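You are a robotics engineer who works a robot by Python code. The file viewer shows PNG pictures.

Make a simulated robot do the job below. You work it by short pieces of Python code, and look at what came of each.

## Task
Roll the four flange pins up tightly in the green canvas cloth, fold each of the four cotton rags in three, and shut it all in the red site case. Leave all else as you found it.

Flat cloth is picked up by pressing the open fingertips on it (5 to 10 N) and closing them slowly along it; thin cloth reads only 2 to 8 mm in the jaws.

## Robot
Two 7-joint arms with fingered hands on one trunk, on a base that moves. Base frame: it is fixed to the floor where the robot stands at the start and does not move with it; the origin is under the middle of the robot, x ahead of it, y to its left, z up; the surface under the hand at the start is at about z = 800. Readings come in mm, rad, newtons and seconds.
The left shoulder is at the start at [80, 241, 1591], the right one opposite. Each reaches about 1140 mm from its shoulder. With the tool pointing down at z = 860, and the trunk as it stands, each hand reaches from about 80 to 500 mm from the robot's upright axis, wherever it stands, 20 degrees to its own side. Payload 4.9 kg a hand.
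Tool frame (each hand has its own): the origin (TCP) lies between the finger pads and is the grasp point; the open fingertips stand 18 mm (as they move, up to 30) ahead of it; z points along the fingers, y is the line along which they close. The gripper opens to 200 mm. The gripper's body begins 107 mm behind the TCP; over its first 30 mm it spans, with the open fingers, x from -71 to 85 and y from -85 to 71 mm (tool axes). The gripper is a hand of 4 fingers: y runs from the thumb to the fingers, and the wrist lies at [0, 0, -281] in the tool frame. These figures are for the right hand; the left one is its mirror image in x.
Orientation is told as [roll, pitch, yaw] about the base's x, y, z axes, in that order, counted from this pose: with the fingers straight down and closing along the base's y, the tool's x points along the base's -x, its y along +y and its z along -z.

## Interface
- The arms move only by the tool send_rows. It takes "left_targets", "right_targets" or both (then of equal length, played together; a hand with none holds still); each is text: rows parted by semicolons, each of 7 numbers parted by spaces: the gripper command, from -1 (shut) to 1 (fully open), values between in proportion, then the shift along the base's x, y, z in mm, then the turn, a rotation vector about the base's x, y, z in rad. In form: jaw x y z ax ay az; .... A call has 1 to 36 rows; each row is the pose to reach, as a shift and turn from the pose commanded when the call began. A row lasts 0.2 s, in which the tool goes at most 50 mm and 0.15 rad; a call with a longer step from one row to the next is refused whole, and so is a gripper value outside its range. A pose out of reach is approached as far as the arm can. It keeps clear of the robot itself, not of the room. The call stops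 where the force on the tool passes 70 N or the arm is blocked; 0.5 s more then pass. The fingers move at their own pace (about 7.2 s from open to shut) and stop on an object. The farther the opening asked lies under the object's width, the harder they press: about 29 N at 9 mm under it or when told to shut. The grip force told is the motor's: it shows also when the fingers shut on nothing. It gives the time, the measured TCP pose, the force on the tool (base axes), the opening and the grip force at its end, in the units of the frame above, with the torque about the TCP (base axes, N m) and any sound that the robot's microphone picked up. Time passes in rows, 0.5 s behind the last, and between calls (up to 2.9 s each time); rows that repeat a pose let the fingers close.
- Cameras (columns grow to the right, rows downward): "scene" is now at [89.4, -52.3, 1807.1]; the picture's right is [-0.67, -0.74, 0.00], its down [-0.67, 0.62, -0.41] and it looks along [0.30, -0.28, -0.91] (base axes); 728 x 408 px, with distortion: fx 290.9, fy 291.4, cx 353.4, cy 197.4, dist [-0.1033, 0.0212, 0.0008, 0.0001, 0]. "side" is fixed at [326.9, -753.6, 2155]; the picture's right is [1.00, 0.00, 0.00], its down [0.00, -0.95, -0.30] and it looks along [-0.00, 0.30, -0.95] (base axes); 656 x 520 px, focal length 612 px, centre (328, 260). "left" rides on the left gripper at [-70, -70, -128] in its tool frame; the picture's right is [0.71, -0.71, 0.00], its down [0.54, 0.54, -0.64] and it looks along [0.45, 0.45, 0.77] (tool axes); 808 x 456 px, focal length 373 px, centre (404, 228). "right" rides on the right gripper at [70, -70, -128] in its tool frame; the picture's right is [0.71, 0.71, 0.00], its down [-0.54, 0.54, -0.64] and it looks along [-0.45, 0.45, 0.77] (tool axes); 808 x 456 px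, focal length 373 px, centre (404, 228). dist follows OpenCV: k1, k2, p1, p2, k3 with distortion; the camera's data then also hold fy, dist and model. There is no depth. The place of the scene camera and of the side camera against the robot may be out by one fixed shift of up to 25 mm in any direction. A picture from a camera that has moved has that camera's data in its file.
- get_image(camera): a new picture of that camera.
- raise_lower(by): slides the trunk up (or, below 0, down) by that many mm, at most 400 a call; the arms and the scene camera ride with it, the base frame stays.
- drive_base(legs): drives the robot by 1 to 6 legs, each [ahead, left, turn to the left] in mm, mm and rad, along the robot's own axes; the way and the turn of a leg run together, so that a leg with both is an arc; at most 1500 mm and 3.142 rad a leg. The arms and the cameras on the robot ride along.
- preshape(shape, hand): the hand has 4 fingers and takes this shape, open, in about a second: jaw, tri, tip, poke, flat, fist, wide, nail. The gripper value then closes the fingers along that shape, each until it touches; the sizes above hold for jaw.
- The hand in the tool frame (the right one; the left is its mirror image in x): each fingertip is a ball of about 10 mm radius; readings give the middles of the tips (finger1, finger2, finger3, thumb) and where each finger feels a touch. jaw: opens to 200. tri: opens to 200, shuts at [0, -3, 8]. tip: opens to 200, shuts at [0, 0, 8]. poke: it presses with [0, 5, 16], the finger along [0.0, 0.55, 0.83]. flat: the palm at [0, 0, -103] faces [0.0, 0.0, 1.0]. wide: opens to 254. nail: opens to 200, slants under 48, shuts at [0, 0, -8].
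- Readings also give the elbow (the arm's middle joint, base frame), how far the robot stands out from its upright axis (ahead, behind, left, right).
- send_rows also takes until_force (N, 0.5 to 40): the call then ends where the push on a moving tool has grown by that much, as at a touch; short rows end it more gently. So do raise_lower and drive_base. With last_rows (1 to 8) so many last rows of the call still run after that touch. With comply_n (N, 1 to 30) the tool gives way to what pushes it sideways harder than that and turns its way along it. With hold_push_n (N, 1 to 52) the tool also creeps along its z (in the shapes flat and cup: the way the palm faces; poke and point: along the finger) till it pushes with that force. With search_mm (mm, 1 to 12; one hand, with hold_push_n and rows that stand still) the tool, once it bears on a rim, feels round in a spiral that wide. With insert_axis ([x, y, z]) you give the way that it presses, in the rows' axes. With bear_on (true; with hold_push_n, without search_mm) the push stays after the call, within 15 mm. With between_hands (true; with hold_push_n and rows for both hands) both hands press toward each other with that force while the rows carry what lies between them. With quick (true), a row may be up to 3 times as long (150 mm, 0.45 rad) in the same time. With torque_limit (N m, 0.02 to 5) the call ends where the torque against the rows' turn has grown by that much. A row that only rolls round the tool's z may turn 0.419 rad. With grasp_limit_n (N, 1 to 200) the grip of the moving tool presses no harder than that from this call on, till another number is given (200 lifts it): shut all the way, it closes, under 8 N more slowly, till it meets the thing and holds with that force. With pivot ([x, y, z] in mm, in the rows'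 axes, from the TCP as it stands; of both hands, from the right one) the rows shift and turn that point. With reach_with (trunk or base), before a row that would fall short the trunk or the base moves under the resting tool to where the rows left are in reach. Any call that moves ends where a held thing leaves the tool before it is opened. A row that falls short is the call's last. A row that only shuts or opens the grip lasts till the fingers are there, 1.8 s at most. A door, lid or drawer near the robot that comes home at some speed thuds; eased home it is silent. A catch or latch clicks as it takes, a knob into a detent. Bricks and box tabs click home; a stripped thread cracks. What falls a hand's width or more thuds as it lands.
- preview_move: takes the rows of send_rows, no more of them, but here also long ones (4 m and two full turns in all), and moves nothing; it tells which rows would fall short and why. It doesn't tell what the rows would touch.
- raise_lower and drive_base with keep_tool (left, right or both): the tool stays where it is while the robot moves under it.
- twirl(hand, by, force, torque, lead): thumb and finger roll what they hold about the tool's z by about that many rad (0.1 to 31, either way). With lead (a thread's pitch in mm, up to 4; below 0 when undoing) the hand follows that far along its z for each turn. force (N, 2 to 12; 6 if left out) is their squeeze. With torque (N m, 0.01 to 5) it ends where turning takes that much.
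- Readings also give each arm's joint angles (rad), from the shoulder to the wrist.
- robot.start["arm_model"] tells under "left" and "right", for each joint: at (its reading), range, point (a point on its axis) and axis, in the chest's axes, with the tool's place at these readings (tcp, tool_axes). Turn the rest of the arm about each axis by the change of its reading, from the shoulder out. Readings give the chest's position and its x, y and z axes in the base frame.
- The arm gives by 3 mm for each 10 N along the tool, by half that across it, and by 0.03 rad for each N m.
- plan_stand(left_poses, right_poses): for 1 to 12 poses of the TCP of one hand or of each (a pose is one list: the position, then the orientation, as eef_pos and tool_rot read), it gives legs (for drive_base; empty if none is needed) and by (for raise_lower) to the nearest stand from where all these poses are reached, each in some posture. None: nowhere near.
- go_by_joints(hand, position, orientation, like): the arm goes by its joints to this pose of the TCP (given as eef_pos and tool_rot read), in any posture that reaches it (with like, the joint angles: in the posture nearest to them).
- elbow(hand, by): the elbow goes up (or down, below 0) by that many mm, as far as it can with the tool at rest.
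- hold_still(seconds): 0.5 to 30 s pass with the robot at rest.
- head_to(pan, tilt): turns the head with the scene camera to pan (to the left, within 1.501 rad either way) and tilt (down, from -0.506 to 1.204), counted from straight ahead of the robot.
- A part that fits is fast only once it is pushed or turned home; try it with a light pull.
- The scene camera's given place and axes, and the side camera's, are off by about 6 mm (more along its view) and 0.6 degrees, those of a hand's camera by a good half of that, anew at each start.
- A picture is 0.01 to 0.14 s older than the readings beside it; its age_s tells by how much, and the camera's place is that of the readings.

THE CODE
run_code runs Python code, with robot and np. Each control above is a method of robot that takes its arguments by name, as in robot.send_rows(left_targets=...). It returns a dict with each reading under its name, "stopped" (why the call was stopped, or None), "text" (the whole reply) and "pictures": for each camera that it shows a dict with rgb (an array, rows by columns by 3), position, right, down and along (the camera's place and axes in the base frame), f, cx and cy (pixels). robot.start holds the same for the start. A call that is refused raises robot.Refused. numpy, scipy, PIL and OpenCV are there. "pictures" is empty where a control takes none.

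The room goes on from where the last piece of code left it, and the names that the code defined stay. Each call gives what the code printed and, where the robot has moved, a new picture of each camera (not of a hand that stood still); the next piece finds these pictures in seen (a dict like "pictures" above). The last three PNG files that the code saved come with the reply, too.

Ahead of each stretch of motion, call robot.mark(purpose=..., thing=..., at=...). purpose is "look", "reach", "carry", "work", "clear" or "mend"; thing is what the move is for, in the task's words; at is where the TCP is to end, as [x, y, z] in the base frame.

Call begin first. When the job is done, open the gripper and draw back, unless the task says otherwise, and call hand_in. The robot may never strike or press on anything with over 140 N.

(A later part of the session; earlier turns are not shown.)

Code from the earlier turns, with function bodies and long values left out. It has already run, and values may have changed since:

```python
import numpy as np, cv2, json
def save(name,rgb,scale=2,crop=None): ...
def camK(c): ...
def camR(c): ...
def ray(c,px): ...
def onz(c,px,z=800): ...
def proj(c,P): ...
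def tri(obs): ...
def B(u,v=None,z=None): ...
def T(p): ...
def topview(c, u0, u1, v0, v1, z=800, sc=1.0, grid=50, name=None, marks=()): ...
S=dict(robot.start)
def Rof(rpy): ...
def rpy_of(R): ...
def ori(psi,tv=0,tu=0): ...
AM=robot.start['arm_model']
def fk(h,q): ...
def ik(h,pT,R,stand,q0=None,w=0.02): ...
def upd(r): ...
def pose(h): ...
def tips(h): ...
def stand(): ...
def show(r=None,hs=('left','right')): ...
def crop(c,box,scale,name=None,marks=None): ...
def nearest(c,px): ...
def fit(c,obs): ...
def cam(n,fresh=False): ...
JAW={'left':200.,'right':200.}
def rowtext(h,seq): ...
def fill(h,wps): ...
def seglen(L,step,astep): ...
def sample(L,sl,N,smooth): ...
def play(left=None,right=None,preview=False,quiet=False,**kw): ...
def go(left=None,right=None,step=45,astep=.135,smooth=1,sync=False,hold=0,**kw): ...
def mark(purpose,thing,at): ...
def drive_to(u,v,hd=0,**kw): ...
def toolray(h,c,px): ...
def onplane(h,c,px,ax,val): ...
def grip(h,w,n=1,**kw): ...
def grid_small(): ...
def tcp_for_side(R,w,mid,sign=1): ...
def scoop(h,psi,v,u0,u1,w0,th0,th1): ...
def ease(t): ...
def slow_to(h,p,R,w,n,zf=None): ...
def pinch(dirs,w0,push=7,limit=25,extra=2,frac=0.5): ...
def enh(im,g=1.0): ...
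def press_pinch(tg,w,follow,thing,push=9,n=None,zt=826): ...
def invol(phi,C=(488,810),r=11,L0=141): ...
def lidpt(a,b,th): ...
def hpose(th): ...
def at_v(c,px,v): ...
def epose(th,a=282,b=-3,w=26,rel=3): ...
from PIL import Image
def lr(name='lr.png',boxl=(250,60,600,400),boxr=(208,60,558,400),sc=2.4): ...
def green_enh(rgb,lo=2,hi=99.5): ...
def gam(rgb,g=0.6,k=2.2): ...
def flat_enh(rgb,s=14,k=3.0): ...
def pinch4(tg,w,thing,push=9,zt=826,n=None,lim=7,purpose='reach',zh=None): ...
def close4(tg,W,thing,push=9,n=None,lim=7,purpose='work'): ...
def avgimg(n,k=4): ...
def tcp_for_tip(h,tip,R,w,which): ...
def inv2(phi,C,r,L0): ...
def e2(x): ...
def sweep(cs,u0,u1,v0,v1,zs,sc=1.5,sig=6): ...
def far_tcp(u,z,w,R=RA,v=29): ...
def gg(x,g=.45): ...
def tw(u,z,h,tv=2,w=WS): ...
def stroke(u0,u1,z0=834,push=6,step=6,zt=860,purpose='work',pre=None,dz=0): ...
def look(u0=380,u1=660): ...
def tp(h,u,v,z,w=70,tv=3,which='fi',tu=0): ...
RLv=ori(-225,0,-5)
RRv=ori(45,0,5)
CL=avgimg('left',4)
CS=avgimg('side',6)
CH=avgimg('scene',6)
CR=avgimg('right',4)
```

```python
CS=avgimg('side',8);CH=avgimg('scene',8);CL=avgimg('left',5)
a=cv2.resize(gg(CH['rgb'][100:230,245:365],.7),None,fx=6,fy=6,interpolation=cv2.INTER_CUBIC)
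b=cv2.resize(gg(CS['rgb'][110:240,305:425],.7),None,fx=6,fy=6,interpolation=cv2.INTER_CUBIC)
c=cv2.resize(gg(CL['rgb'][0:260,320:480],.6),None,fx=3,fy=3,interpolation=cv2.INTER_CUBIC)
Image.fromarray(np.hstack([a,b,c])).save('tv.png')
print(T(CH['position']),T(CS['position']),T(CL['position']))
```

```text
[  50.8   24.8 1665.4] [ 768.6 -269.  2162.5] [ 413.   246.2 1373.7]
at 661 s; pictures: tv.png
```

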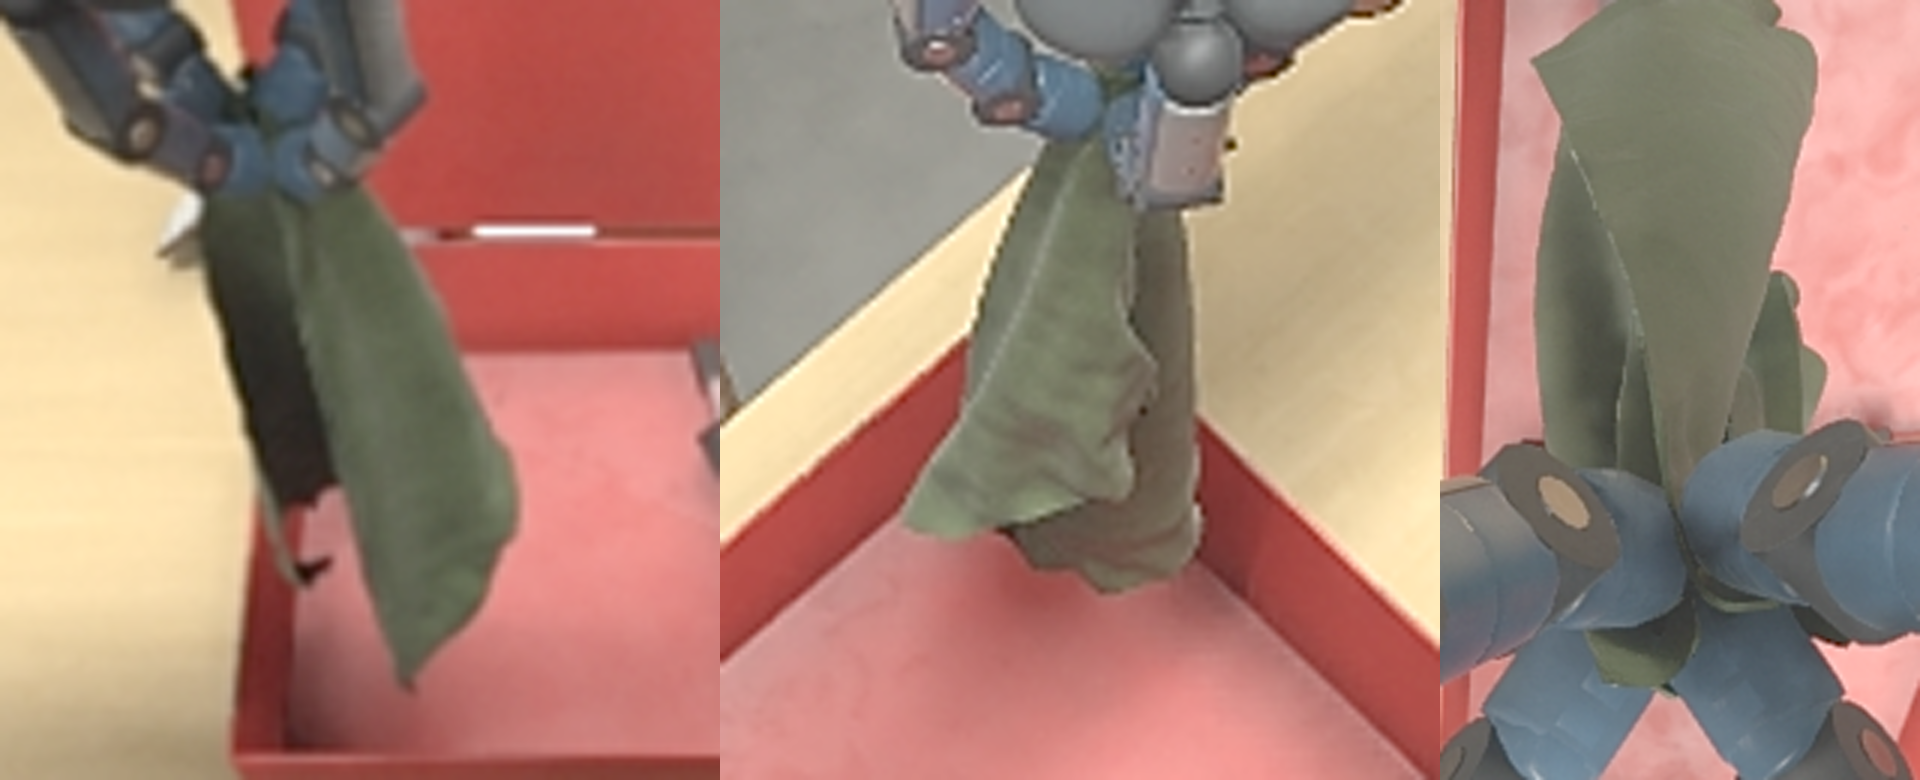

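```python
p,e=tri([(CH,(313,214.2)),(CS,(335.5,197))]);print(T(p),e)
p,e=tri([(CH,(297,196)),(CS,(369,208))]);print(T(p),e)
for sv in (300,360,420):
    st=(-50,sv,0,1442);print(sv)
    for h,pp,R in [('right',(415,505,820),ori(0)),('right',(600,470,825),ori(90)),('right',(500,-50,825),ori(20)),('right',(700,360,820),ori(0)),('right',(500,-30,1000),ori(90)),('left',(450,690,870),ori(-225)),('left',(700,590,820),ori(-180))]:
        q,err,el=ik(h,np.array(pp,float),R,st);print('  ',h,pp,q.round(2),round(err,1),el.round(0))
print(AM['right']['range'])
```

```text
[382.3 128.8 896. ] [10.7, 10.7]
[448.5 177.2 879.2] [16.8, 16.8]
300
   right (415, 505, 820) [ 0.   0.8 -1.5  1.5  0.8 -1.6 -0.1] 0.0 [ 334.   98. 1119.]
   right (600, 470, 825) [-0.   1.  -1.5  1.1  1.1 -1.4 -2. ] 0.0 [ 408.  119. 1215.]
   right (500, -50, 825) [ 1.3  0.9 -1.9  1.8  0.9 -1.5 -1.3] 0.0 [ 147. -262. 1157.]
   right (700, 360, 820) [ 0.   1.  -1.4  0.9  1.  -1.3 -0.7] 0.0 [ 411.   85. 1214.]
   right (500, -30, 1000) [ 1.2  1.3 -1.8  2.1  1.2 -1.6 -2.3] 0.0 [ 208. -324. 1305.]
   left (450, 690, 870) [ 1.4  1.1 -2.   2.   1.  -1.4 -1.6] 0.0 [ 127.  933. 1243.]
   left (700, 590, 820) [ 0.7  1.  -1.6  1.2  1.1 -1.4 -1. ] 0.0 [ 338.  763. 1205.]
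360
   right (415, 505, 820) [ 0.2  0.7 -1.5  1.6  0.7 -1.7 -0.2] 0.0 [ 309.  104. 1095.]
   right (600, 470, 825) [ 0.1  1.  -1.6  1.2  1.1 -1.4 -2. ] 0.0 [ 413.  117. 1217.]
   right (500, -50, 825) [ 1.4  0.9 -1.9  1.8  0.9 -1.5 -1.4] 0.0 [ 129. -223. 1175.]
   right (700, 360, 820) [ 0.2  1.  -1.4  1.   1.  -1.4 -0.7] 0.0 [ 404.   88. 1204.]
   right (500, -30, 1000) [ 1.3  1.3 -1.8  2.   1.2 -1.6 -2.4] 0.0 [ 168. -279. 1300.]
   left (450, 690, 870) [ 1.3  1.1 -2.   2.   1.  -1.4 -1.5] 0.0 [ 168.  980. 1243.]
   left (700, 590, 820) [ 0.6  1.  -1.6  1.2  1.  -1.4 -0.9] 0.0 [ 353.  794. 1201.]
420
   right (415, 505, 820) [ 0.4  0.6 -1.6  1.8  0.7 -1.7 -0.3] 0.0 [ 286.  111. 1084.]
   right (600, 470, 825) [ 0.3  1.  -1.7  1.3  1.1 -1.4 -2. ] 0.0 [ 402.  120. 1208.]
   right (500, -50, 825) [ 1.4  1.  -1.9  1.7  1.  -1.4 -1.5] 0.0 [ 116. -180. 1194.]
   right (700, 360, 820) [ 0.3  0.9 -1.4  1.1  0.9 -1.4 -0.8] 0.0 [ 385.  104. 1186.]
   right (500, -30, 1000) [ 1.4  1.3 -1.8  2.   1.2 -1.5 -2.5] 0.0 [ 140. -233. 1316.]
   left (450, 690, 870) [ 1.2  1.1 -2.   2.1  0.9 -1.5 -1.4] 0.0 [ 192. 1009. 1208.]
   left (700, 590, 820) [ 0.5  1.  -1.5  1.2  1.  -1.4 -0.9] 0.0 [ 367.  819. 1196.]
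[[-1.8675, 1.8675], [-1.15192, 2.16421], [-2.56563, 2.56563], [0.03491, 2.56563], [-2.86234, 2.86234], [-2.00713, 2.00713], [-3.00197, 3.00197]]
at 661 s; pictures: none, as the robot has not moved
```

```python
for z in (850,900,950,1000,1050,1100):
    print(z,'scene',T(onz(CH,(313,214.2),z))[:2].round(),'side',T(onz(CS,(335.5,197),z))[:2].round(),'left',T(onz(CL,(351,20),z))[:2].round(),'scene2',T(onz(CH,(297,196),z))[:2].round(),'side2',T(onz(CS,(369,208),z))[:2].round())
ims=[cv2.resize(gg(cam('scene',True)['rgb'][100:230,245:365],.7),None,fx=4,fy=4,interpolation=cv2.INTER_CUBIC) for i in range(3)]
Image.fromarray(np.hstack(ims)).save('tv.png')
CR=avgimg('right',5);Image.fromarray(cv2.resize(gg(CR['rgb'][330:456,240:400],.6),None,fx=6,fy=6,interpolation=cv2.INTER_CUBIC)).save('r.png')
```

```text
850 scene [406. 146.] side [367. 132.] left [364. 139.] scene2 [468. 200.] side2 [440. 169.]
900 scene [384. 139.] side [382. 117.] left [368. 150.] scene2 [443. 190.] side2 [452. 153.]
950 scene [362. 131.] side [397. 101.] left [373. 160.] scene2 [417. 179.] side2 [465. 136.]
1000 scene [340. 124.] side [413.  86.] left [378. 170.] scene2 [392. 168.] side2 [477. 119.]
1050 scene [319. 116.] side [428.  71.] left [382. 180.] scene2 [366. 157.] side2 [490. 103.]
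1100 scene [297. 109.] side [443.  56.] left [387. 190.] scene2 [340. 147.] side2 [502.  86.]
at 661 s; pictures: tv.png, r.png
```

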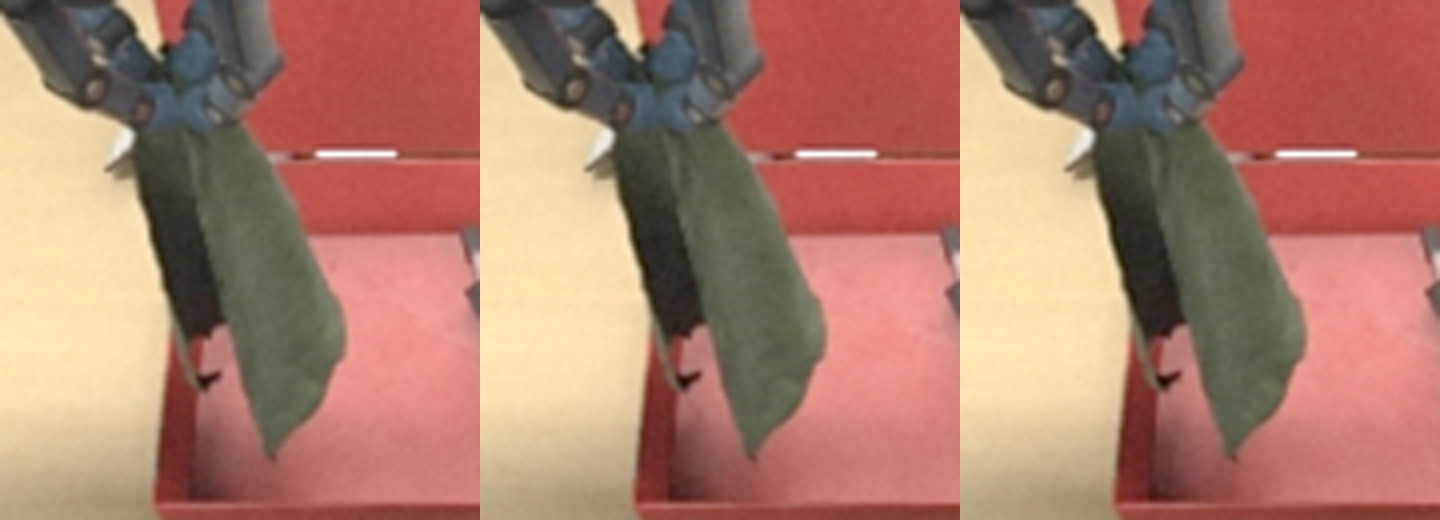

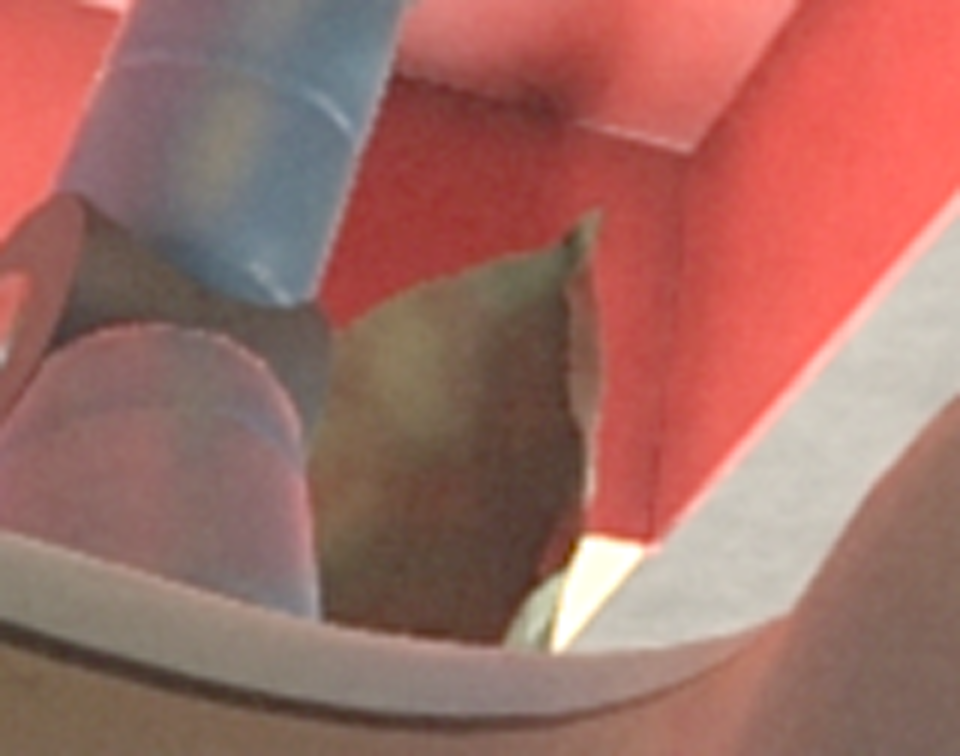

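```python
mark('mend','canvas cloth',[450,560,1250])
upd(robot.preshape(shape='tip',hand='right'));JAW['right']=200
r=go(left=[((440,185,1300),ori(-185,0,0),0),((450,220,1330),ori(-140,0,0),0)],right=[((440,-190,1040),ori(90,0,30),70)],step=30,astep=.11,quiet=True)
r=drive_to(-50,360,0)
r=go(left=[((450,560,1260),ori(-130,0,0),0)],right=[((425,330,1050),ori(90,0,50),60)],step=25,hold=4)
CS=avgimg('side',6);CH=avgimg('scene',6);CL=avgimg('left',3);CR=avgimg('right',3)
```

```text
left T [ 452.1  564.  1329.7] psi,tv,tu [-139.8   -0.1    0.2] F [-0.8  1.6  0.2] w 11.5 g 6.5 q [1.02, 1.83, -1.27, 2.24, 1.96, -1.64, 0.41]
right T [ 444.5  153.6 1039.3] psi,tv,tu [90.2  0.3 30. ] F [ 0.8  1.2 -0.3] w 69.7 g 0.1 q [1.41, 1.03, -1.69, 2.23, 1.43, -1.43, -2.34]
t 668.9 stand [ -49.8  367.5   -0.5 1441.6]
  > left_mean force: [-0.7, 0.57, -1.19]
  > right_mean force: [0.67, -0.81, -0.2]
  > left joints allow a turn about the tool's z of: [3.665, -2.443]
  > right joints allow a turn about the tool's z of: [5.411, -0.698]
left T [ 449.5  562.2 1259.6] psi,tv,tu [-130.3    0.    -0. ] F [-0.8  0.3 -0.8] w 11.5 g 6.6 q [1.01, 1.78, -1.41, 2.3, 1.83, -1.55, 0.61]
right T [ 424.2  331.6 1050. ] psi,tv,tu [89.8 -0.  49.8] F [1.1 0.5 0.2] w 60.9 g 0.1 q [1.33, 0.77, -1.77, 2.26, 1.36, -1.24, -2.26]
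t 672.8 stand [ -49.8  367.9   -0.5 1441.9]
at 674 s; pictures: scene, right, left, side
```

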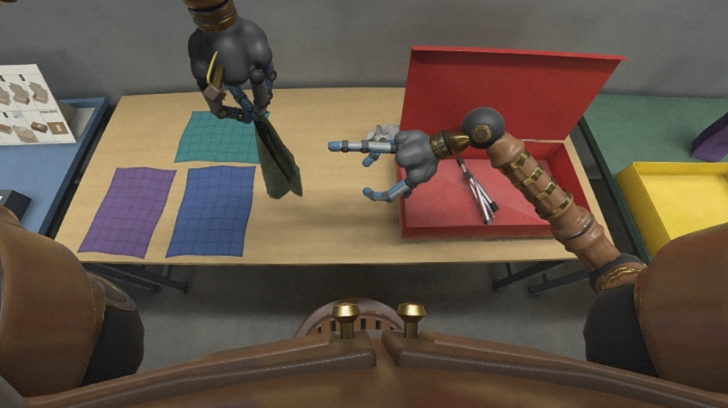

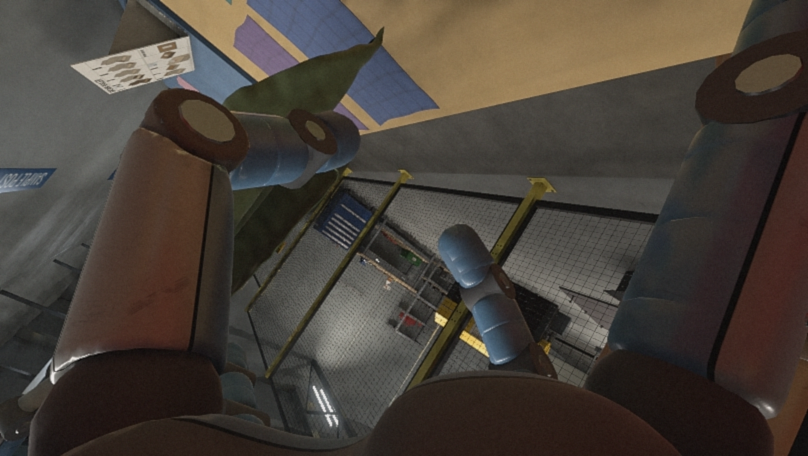

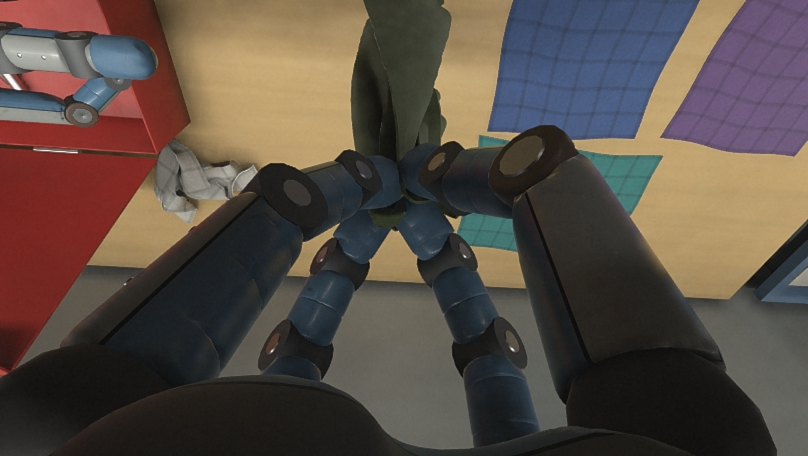

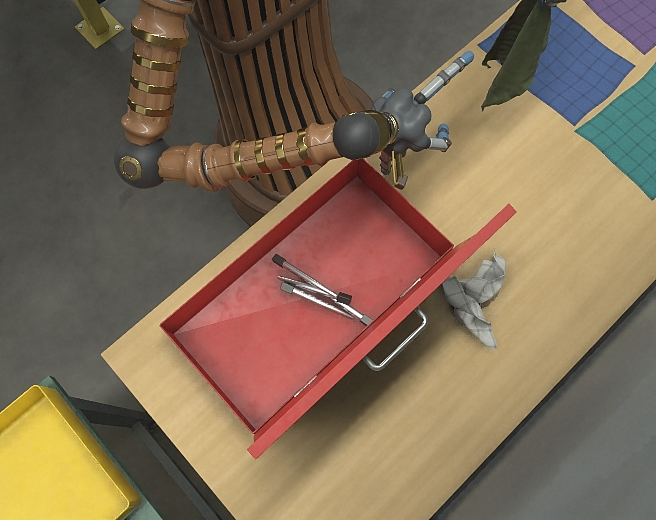

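```python
CS=avgimg('side',8);CH=avgimg('scene',8);CL=avgimg('left',3);CR=avgimg('right',6)
a=cv2.resize(gg(CH['rgb'][100:210,230:330],.6),None,fx=6,fy=6,interpolation=cv2.INTER_CUBIC)
b=cv2.resize(gg(CS['rgb'][0:110,465:565],.6),None,fx=6,fy=6,interpolation=cv2.INTER_CUBIC)
c=cv2.resize(gg(CR['rgb'][10:340,200:400],.5),None,fx=2,fy=2,interpolation=cv2.INTER_CUBIC)
Image.fromarray(np.hstack([a,b,c])).save('tv.png')
```

```text
at 674 s; pictures: tv.png
```

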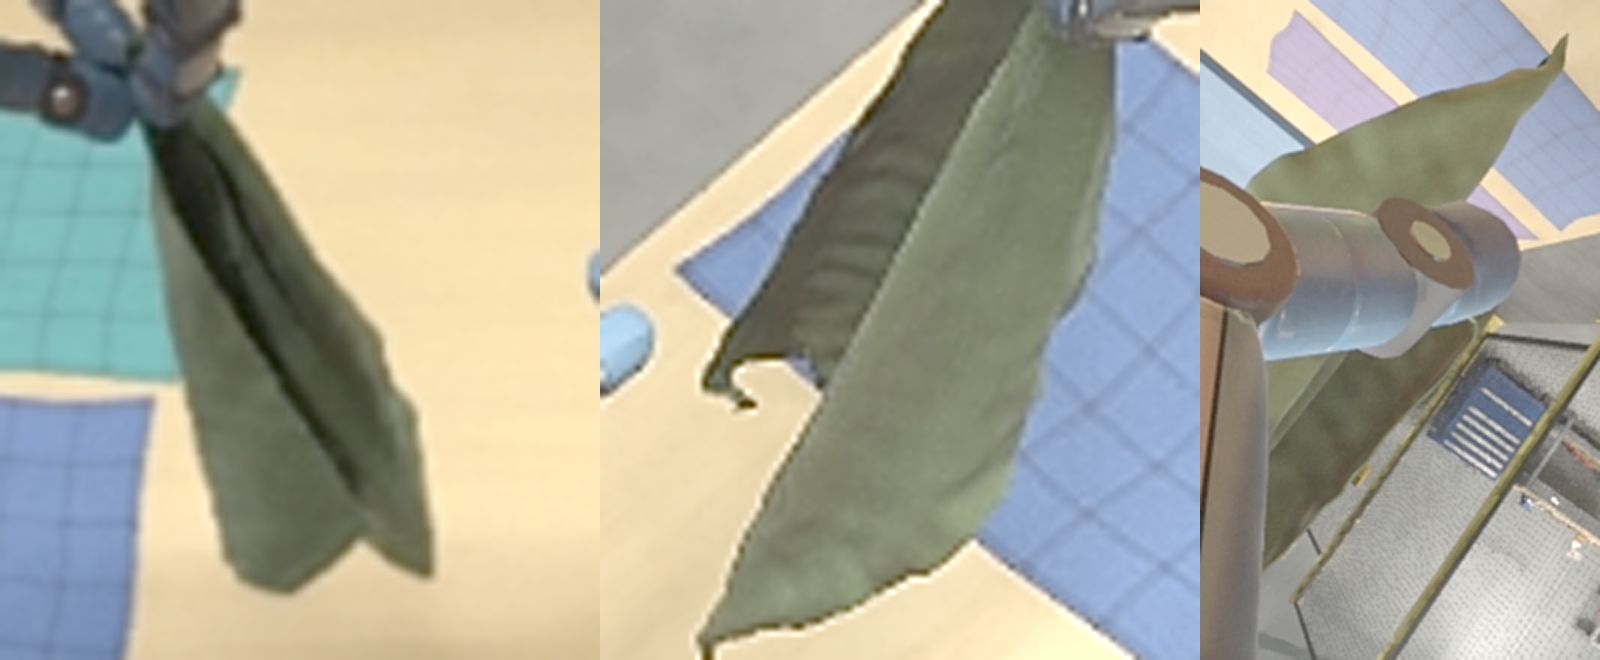

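```python
for nm,o in (('short',[(CH,(290.8,187.5)),(CS,(484.2,64.2)),(CR,(339,172.5))]),('long',[(CH,(302,195.8)),(CS,(482.5,107.5)),(CR,(382.5,27.5))]),('fold',[(CH,(277,198)),(CS,(500,60))])):
    p,e=tri(o);print(nm,T(p),e)
    if len(o)>2:
        p,e=tri([o[0],o[2]]);print('   ',T(p),e)
for z in (1000,1030,1060): print(z,T(onz(CH,(277,198),z)),T(onz(CH,(268,194),z)))
print(tips('right'))
```

```text
short [ 409.8  530.3 1018.2] [2.1, 3.3, 1.7]
    [ 408.4  528.4 1018.6] [0.2, 0.2]
long [451.7 526.5 888.8] [3.1, 4.8, 2.5]
    [452.6 524.1 887.2] [0.8, 0.8]
fold [410.7 586.1 971.2] [12.8, 12.8]
1000 [ 387.8  565.8 1000. ] [ 399.5  590.9 1000. ]
1030 [ 372.7  557.  1030. ] [ 383.9  580.9 1030. ]
1060 [ 357.6  548.2 1060. ] [ 368.2  571.  1060. ]
[[ 424.1  225.8  946.5]
 [ 384.7  338.1 1044.9]
 [ 423.6  416.3 1169.2]
 [ 463.8  337.2 1044.7]]
at 674 s; pictures: none, as the robot has not moved
```

```python
mark('mend','canvas cloth',[398,541,1044])
Rg=ori(90,0,50)
r=go(right=[((402,470,1048),Rg,46),((399,515,1045),Rg,44),((398,541,1044),Rg,44)],step=24,hold=1,quiet=True)
CR=avgimg('right',2);CH=avgimg('scene',3);CS=avgimg('side',3)
a=cv2.resize(gg(CH['rgb'][110:220,240:340],.6),None,fx=6,fy=6,interpolation=cv2.INTER_CUBIC)
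b=cv2.resize(gg(CS['rgb'][0:110,445:545],.6),None,fx=6,fy=6,interpolation=cv2.INTER_CUBIC)
c=cv2.resize(gg(CR['rgb'][30:360,250:550],.5),None,fx=2,fy=2,interpolation=cv2.INTER_CUBIC)
Image.fromarray(np.hstack([a,b,c])).save('tv.png');print(tips('right'))
```

```text
[[ 398.7  440.5  941.3]
 [ 367.   547.1 1039.2]
 [ 397.6  624.9 1163.9]
 [ 429.9  546.7 1038.4]]
at 678 s; pictures: scene, right, side, tv.png
```

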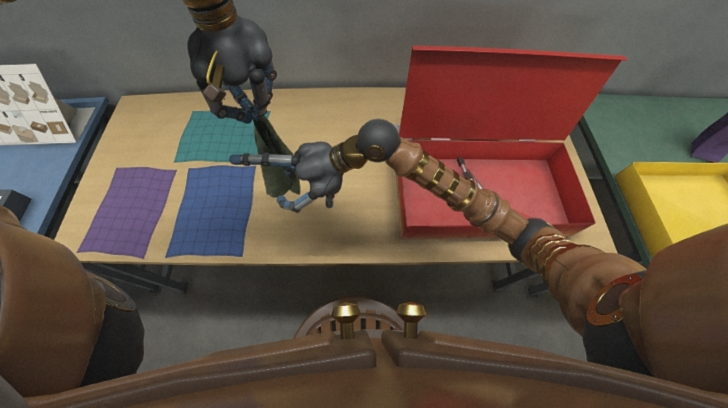

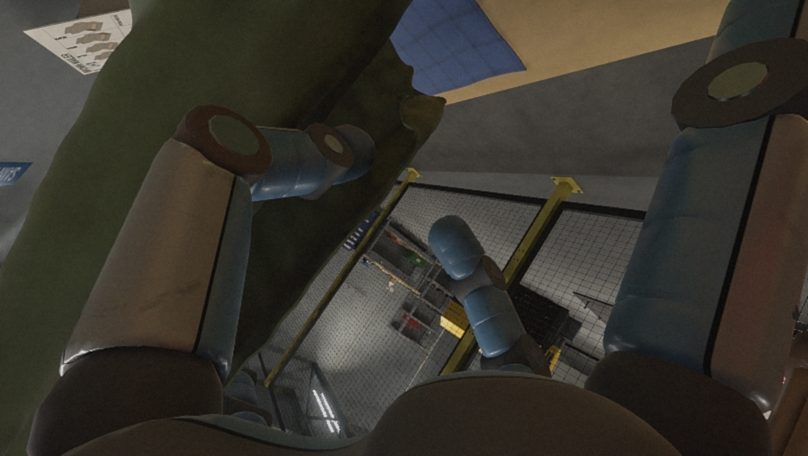

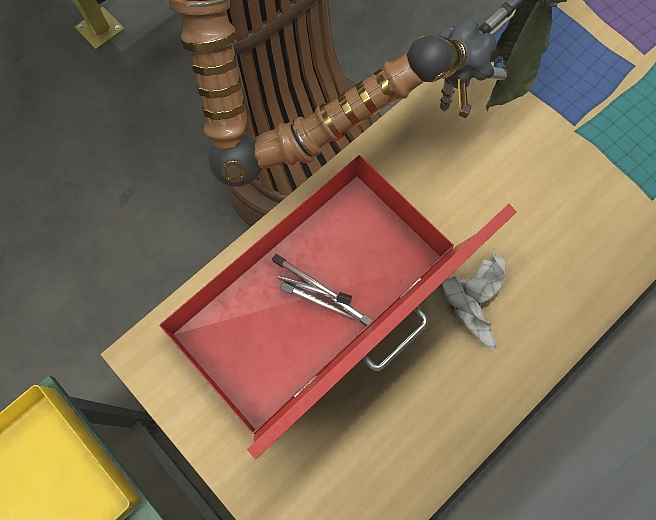

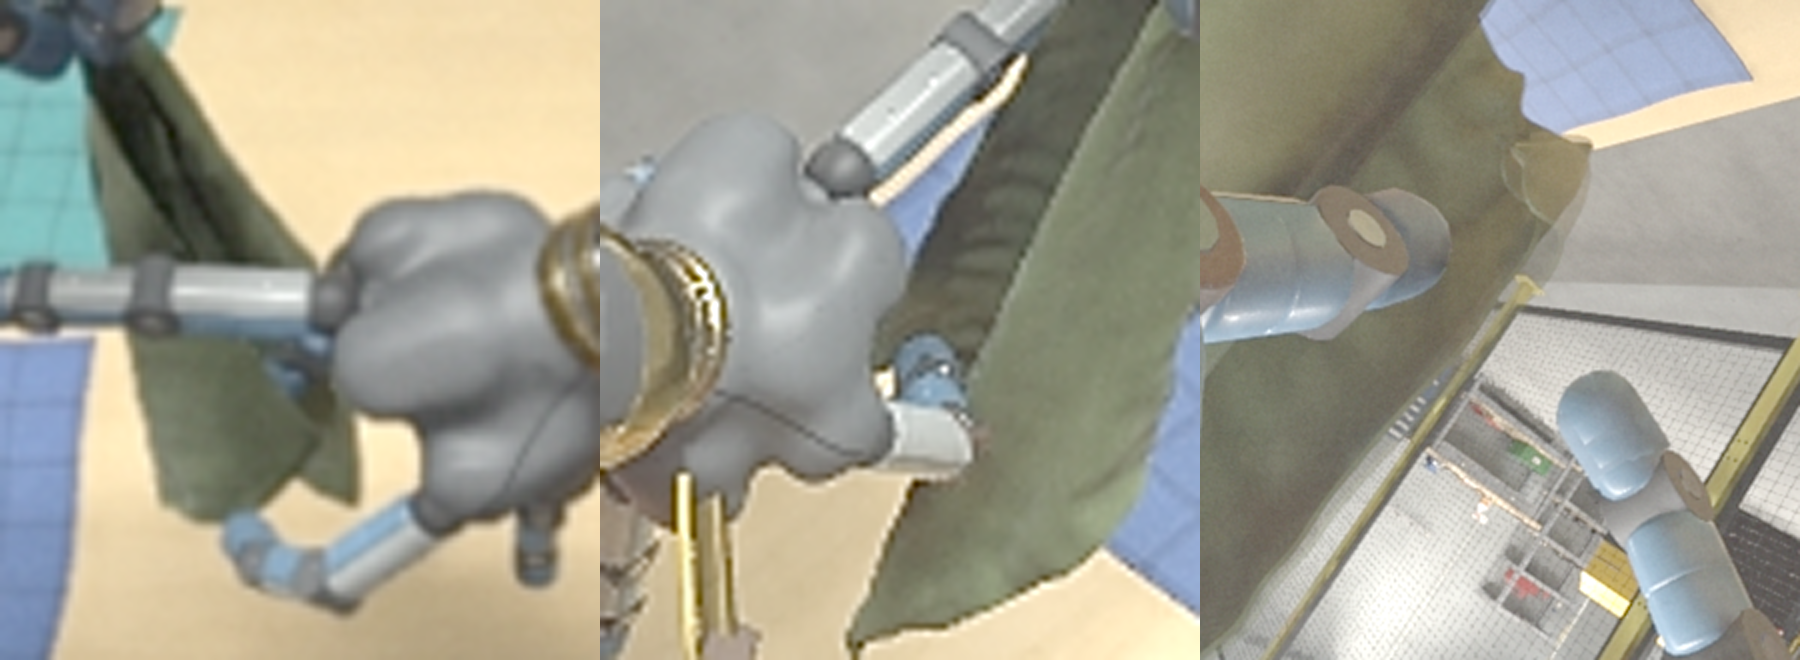

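```python
mark('mend','canvas cloth',[400,545,1044])
r=play(right=[(np.array([399+.2*i,min(545,542+i),1044.]),Rg,0) for i in range(10)],grasp_limit_n=12,quiet=True)
print(S['right_width'],S['right_fingertips'],S['left_width'],S['left_grasp_force'])
mark('mend','canvas cloth',[450,370,1190])
r=go(left=[((455,575,1245),ori(-150,0,0),0),((460,580,1215),ori(-185,0,0),0),((460,575,1190),ori(-215,0,0),0)],right=[((420,480,1065),ori(90,0,42),0),((445,415,1120),ori(90,0,25),0),((460,375,1190),ori(90,0,6),0)],sync=True,step=22,astep=.1,hold=4)
CH=avgimg('scene',4);CS=avgimg('side',4)
a=cv2.resize(gg(CH['rgb'][100:250,230:400],.6),None,fx=5,fy=5,interpolation=cv2.INTER_CUBIC)
b=cv2.resize(gg(CS['rgb'][0:150,420:590],.6),None,fx=5,fy=5,interpolation=cv2.INTER_CUBIC)
Image.fromarray(np.hstack([a,b])).save('tv.png')
```

```text
0.0 [[130.8, 0.1, -0.6], [-0.9, 10.2, 9.2], [-133.1, -0.6, -2.3], [-0.2, -8.9, 8.5]] 11.5 6.6
  > left_mean force: [-1.41, -0.63, 0.87]
  > right_mean force: [2.34, 2.45, -2.47]
  > left joints allow a turn about the tool's z of: [2.094, -3.84]
  > right joints allow a turn about the tool's z of: [4.538, -1.396]
left T [ 459.9  574.8 1189.6] psi,tv,tu [145.6   0.2  -0.3] F [-0.3 -1.   1. ] w 9.9 g 6.8 q [1.01, 1.6, -1.5, 2.31, 1.64, -1.59, -0.87]
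right T [ 460.1  375.8 1189.2] psi,tv,tu [89.9  0.5  6.2] F [-0.1  3.4 -2.2] w 0.0 g 11.8 q [0.51, 1.42, -1.4, 2.15, 1.53, -1.69, -1.52]
t 685.2 stand [ -49.8  367.9   -0.5 1441.1]
at 689 s; pictures: scene, right, left, side, tv.png
```

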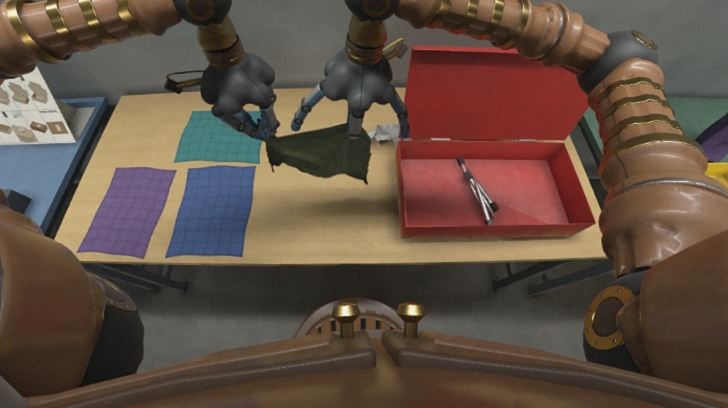

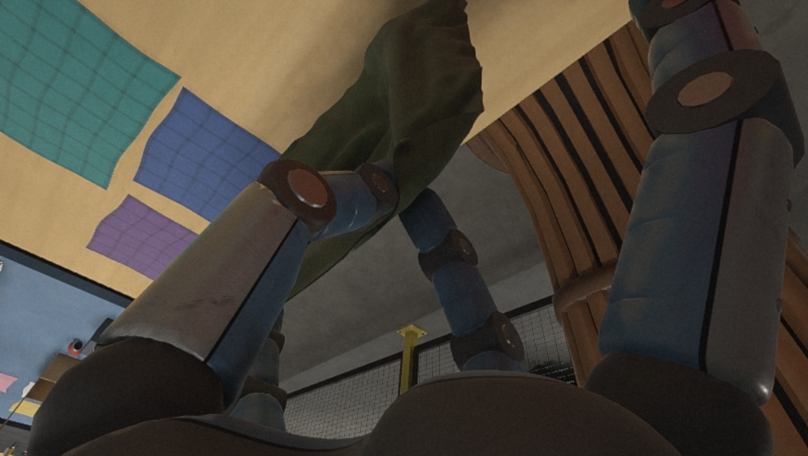

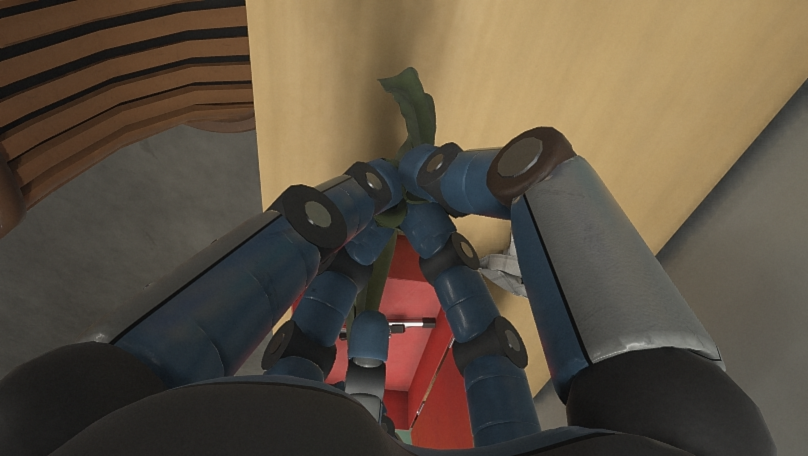

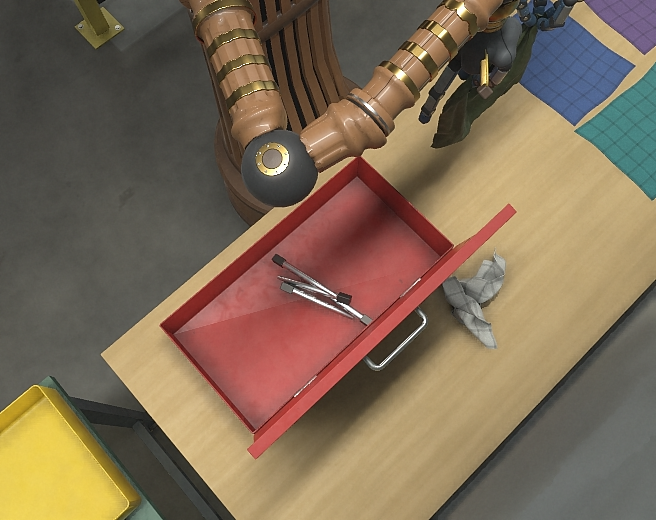

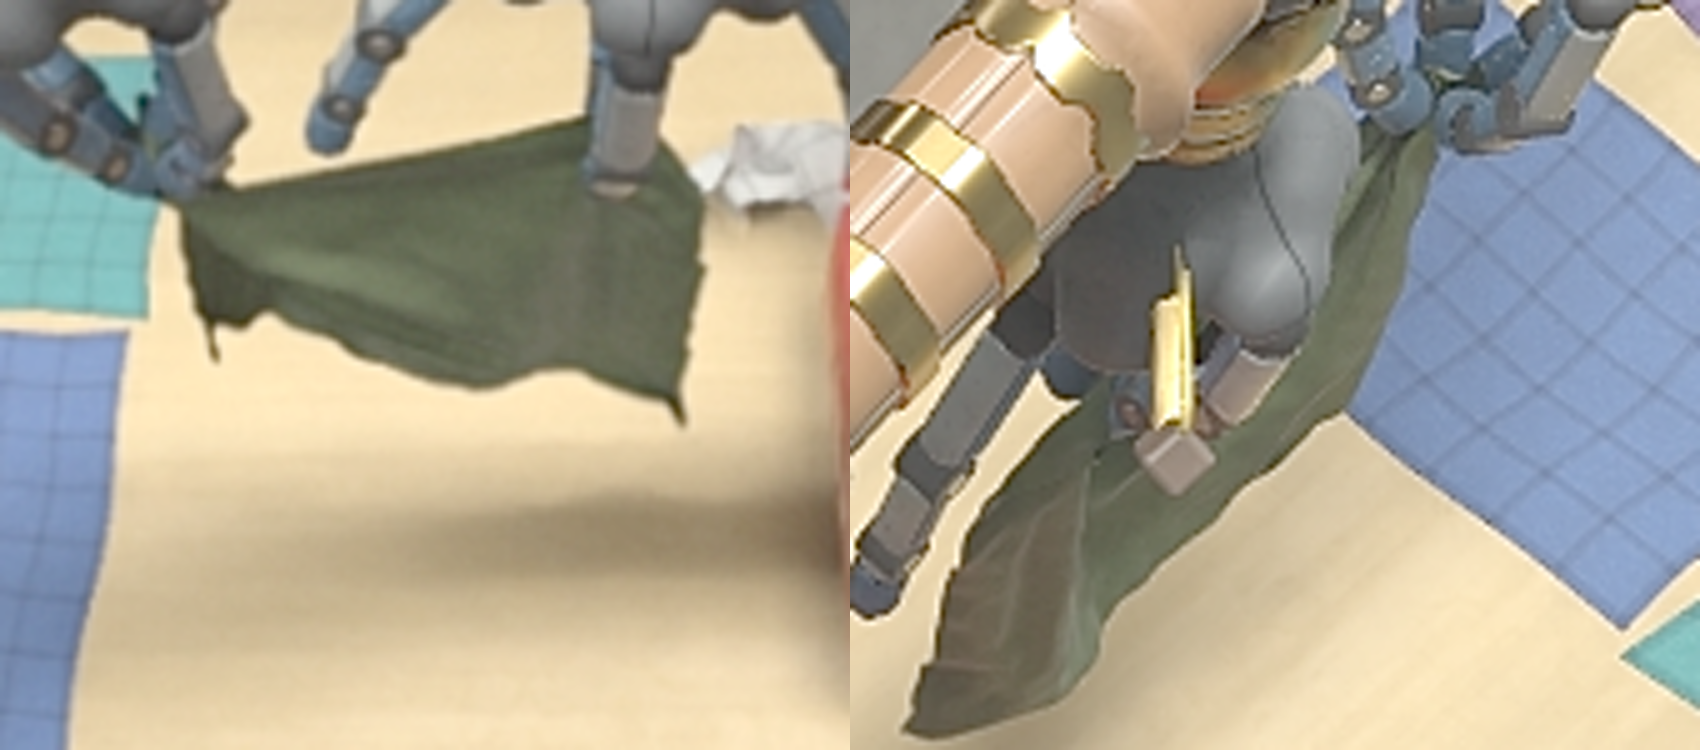

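```python
mark('mend','canvas cloth',[372,405,826])
RLh=ori(-215,0,0);RRh=ori(90,0,4)
path=[(620,1185),(735,1160),(725,1120),(640,1040),(540,950),(450,870),(400,838),(372,830)]
Lw=[((u,604,z),RLh,0) for u,z in path];Rw=[((u,405,z+3),RRh,0) for u,z in path]
go(left=Lw,right=Rw,sync=True,preview=True)
r=go(left=Lw,right=Rw,sync=True,step=26,hold=1)
CS=avgimg('side',4);CH=avgimg('scene',4)
Image.fromarray(np.hstack([topview(c,290,780,320,720,z=801,sc=1.8,grid=50) for c in (CH,CS)])).save('tv.png')
```

```text
every row is in reach
left fingertips at the last pose, as now bent (base frame): [[694.0, 148.0, 819.0], [678.0, 135.0, 821.0], [697.0, 128.0, 822.0], [711.0, 144.0, 823.0]]
right fingertips at the last pose, as now bent (base frame): [[466.0, -72.0, 820.0], [543.0, 12.0, 824.0], [634.0, 86.0, 834.0], [556.0, 0.0, 824.0]]
  > left joints allow a turn about the tool's z of: [2.443, -4.538]
  > right joints allow a turn about the tool's z of: [5.411, -2.094]
left T [371.6 603.1 830.8] psi,tv,tu [144.7  -0.2   0. ] F [-0.9 -1.4  1.4] w 6.3 g 6.5 q [1.17, 1.19, -2.26, 2.19, 0.83, -1.3, -0.92]
right T [371.7 405.  833.2] psi,tv,tu [90.2 -0.1  3.9] F [ 0.3  2.9 -1.3] w 0.0 g 12.6 q [0.52, 0.98, -2.0, 1.99, 0.85, -1.41, -1.51]
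t 697.1 stand [ -49.8  367.9   -0.5 1440.9]
at 697 s; pictures: scene, right, left, side, tv.png
```

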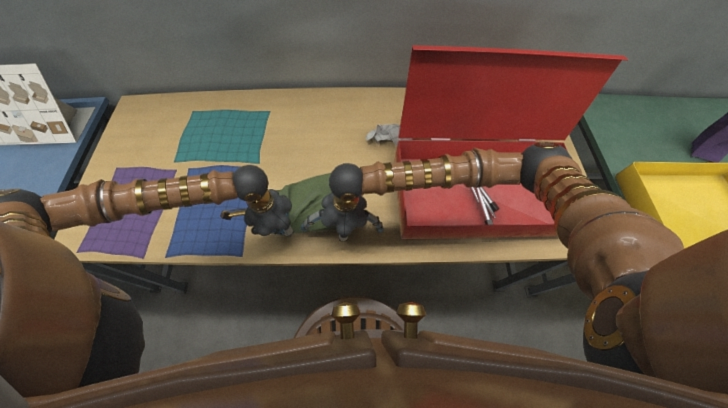

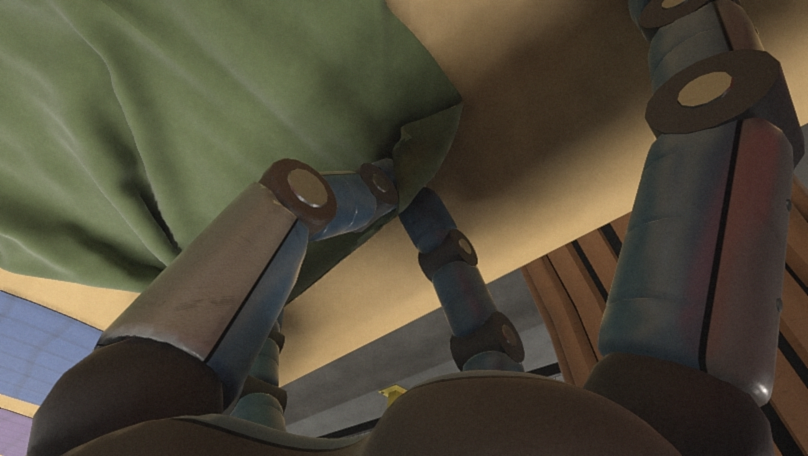

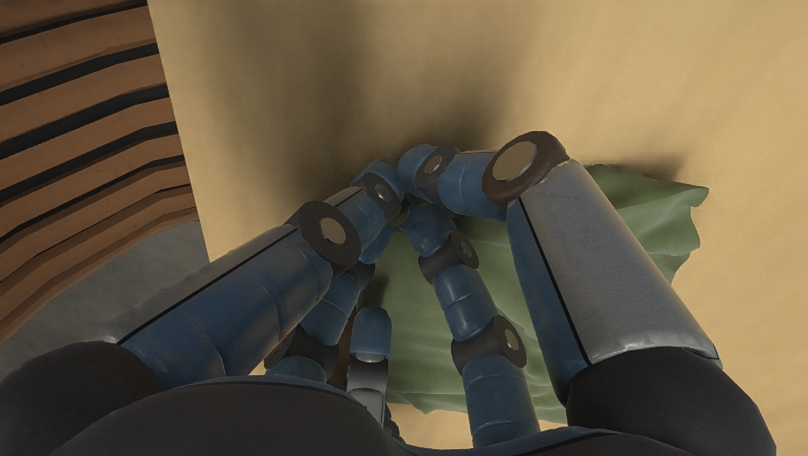

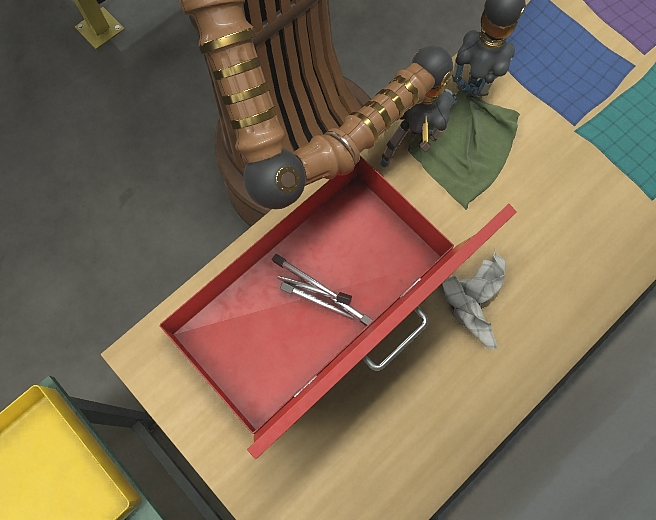

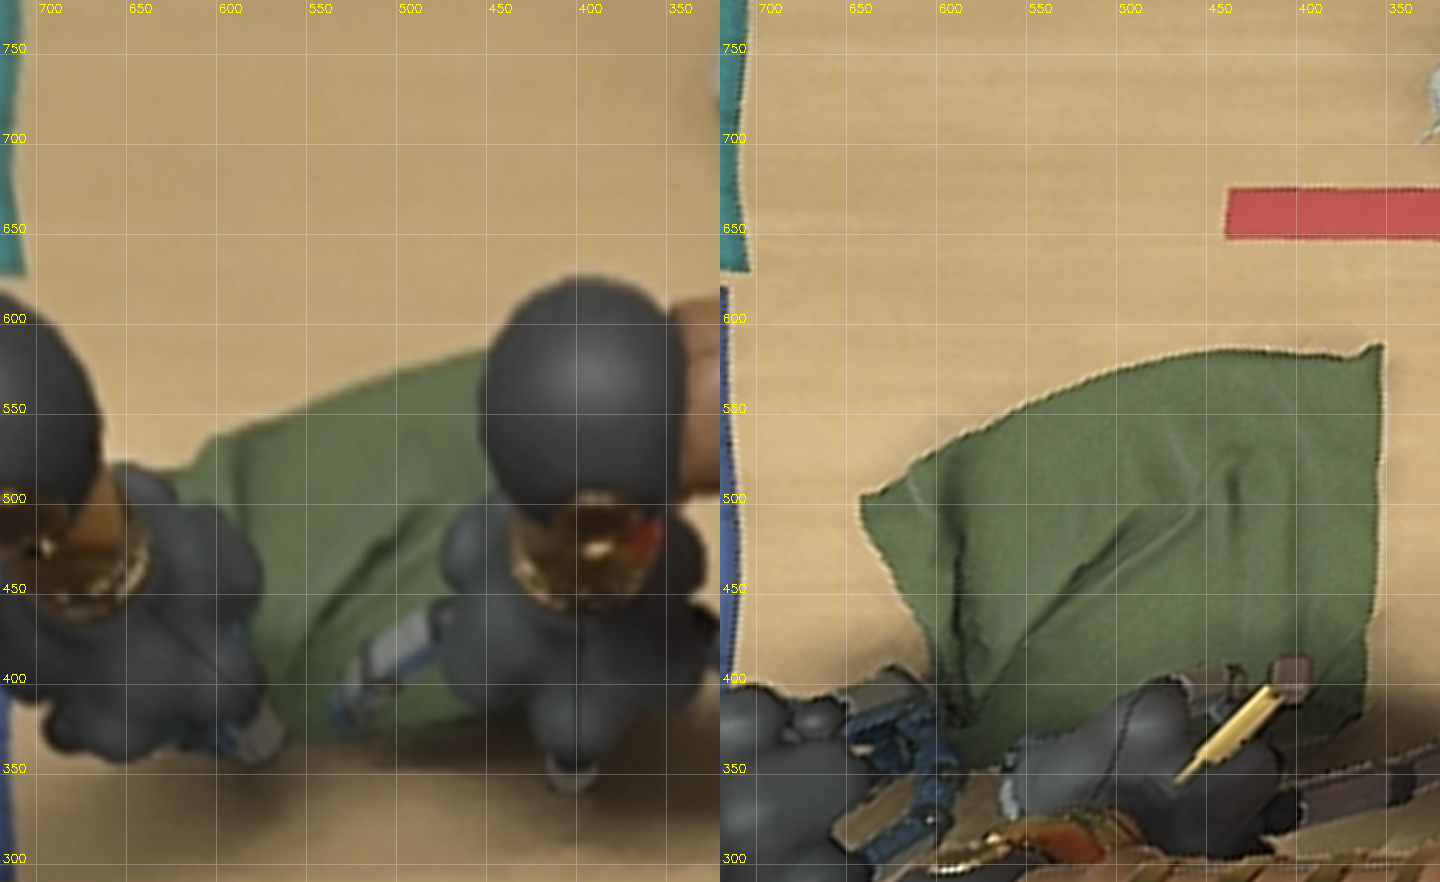

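```python
mark('mend','canvas cloth',[360,455,830])
r=go(left=[((362,655,830),RLh,0)],right=[((360,455,830),ori(90,-10,0),0)],sync=True,step=14,quiet=True)
mark('clear','canvas cloth',[420,660,950])
r=play(left=[(np.array([362-1.*i,655+1.5*i,830+.4*i]),RLh,min(70,16+6*i)) for i in range(11)],quiet=True)
r=go(left=[((352,672,880),RLh,90),((470,680,980),ori(-250,0,0),120)],step=30,quiet=True)
upd(robot.preshape(shape='tip',hand='left'));JAW['left']=200
show(None)
CS=avgimg('side',4);CH=avgimg('scene',4);CL=avgimg('left',3)
Image.fromarray(np.hstack([topview(c,290,680,360,760,z=801,sc=1.55,grid=50) for c in (CH,CS,CL)])).save('tv.png')
```

```text
left T [470.3 680.6 980.1] psi,tv,tu [109.9   0.   -0. ] F [-1.1 -0.2 -0.5] w 193.8 g 0.0 q [1.13, 1.6, -2.04, 2.17, 1.31, -1.17, -1.7]
right T [359.9 454.8 830.3] psi,tv,tu [ 90.  -10.1  -0.2] F [ 0.2 -1.  -1.7] w 0.0 g 12.1 q [0.31, 0.94, -1.98, 1.97, 0.66, -1.55, -1.32]
t 705.1 stand [ -49.8  367.9   -0.5 1440.9]
at 710 s; pictures: scene, right, left, side, tv.png
```

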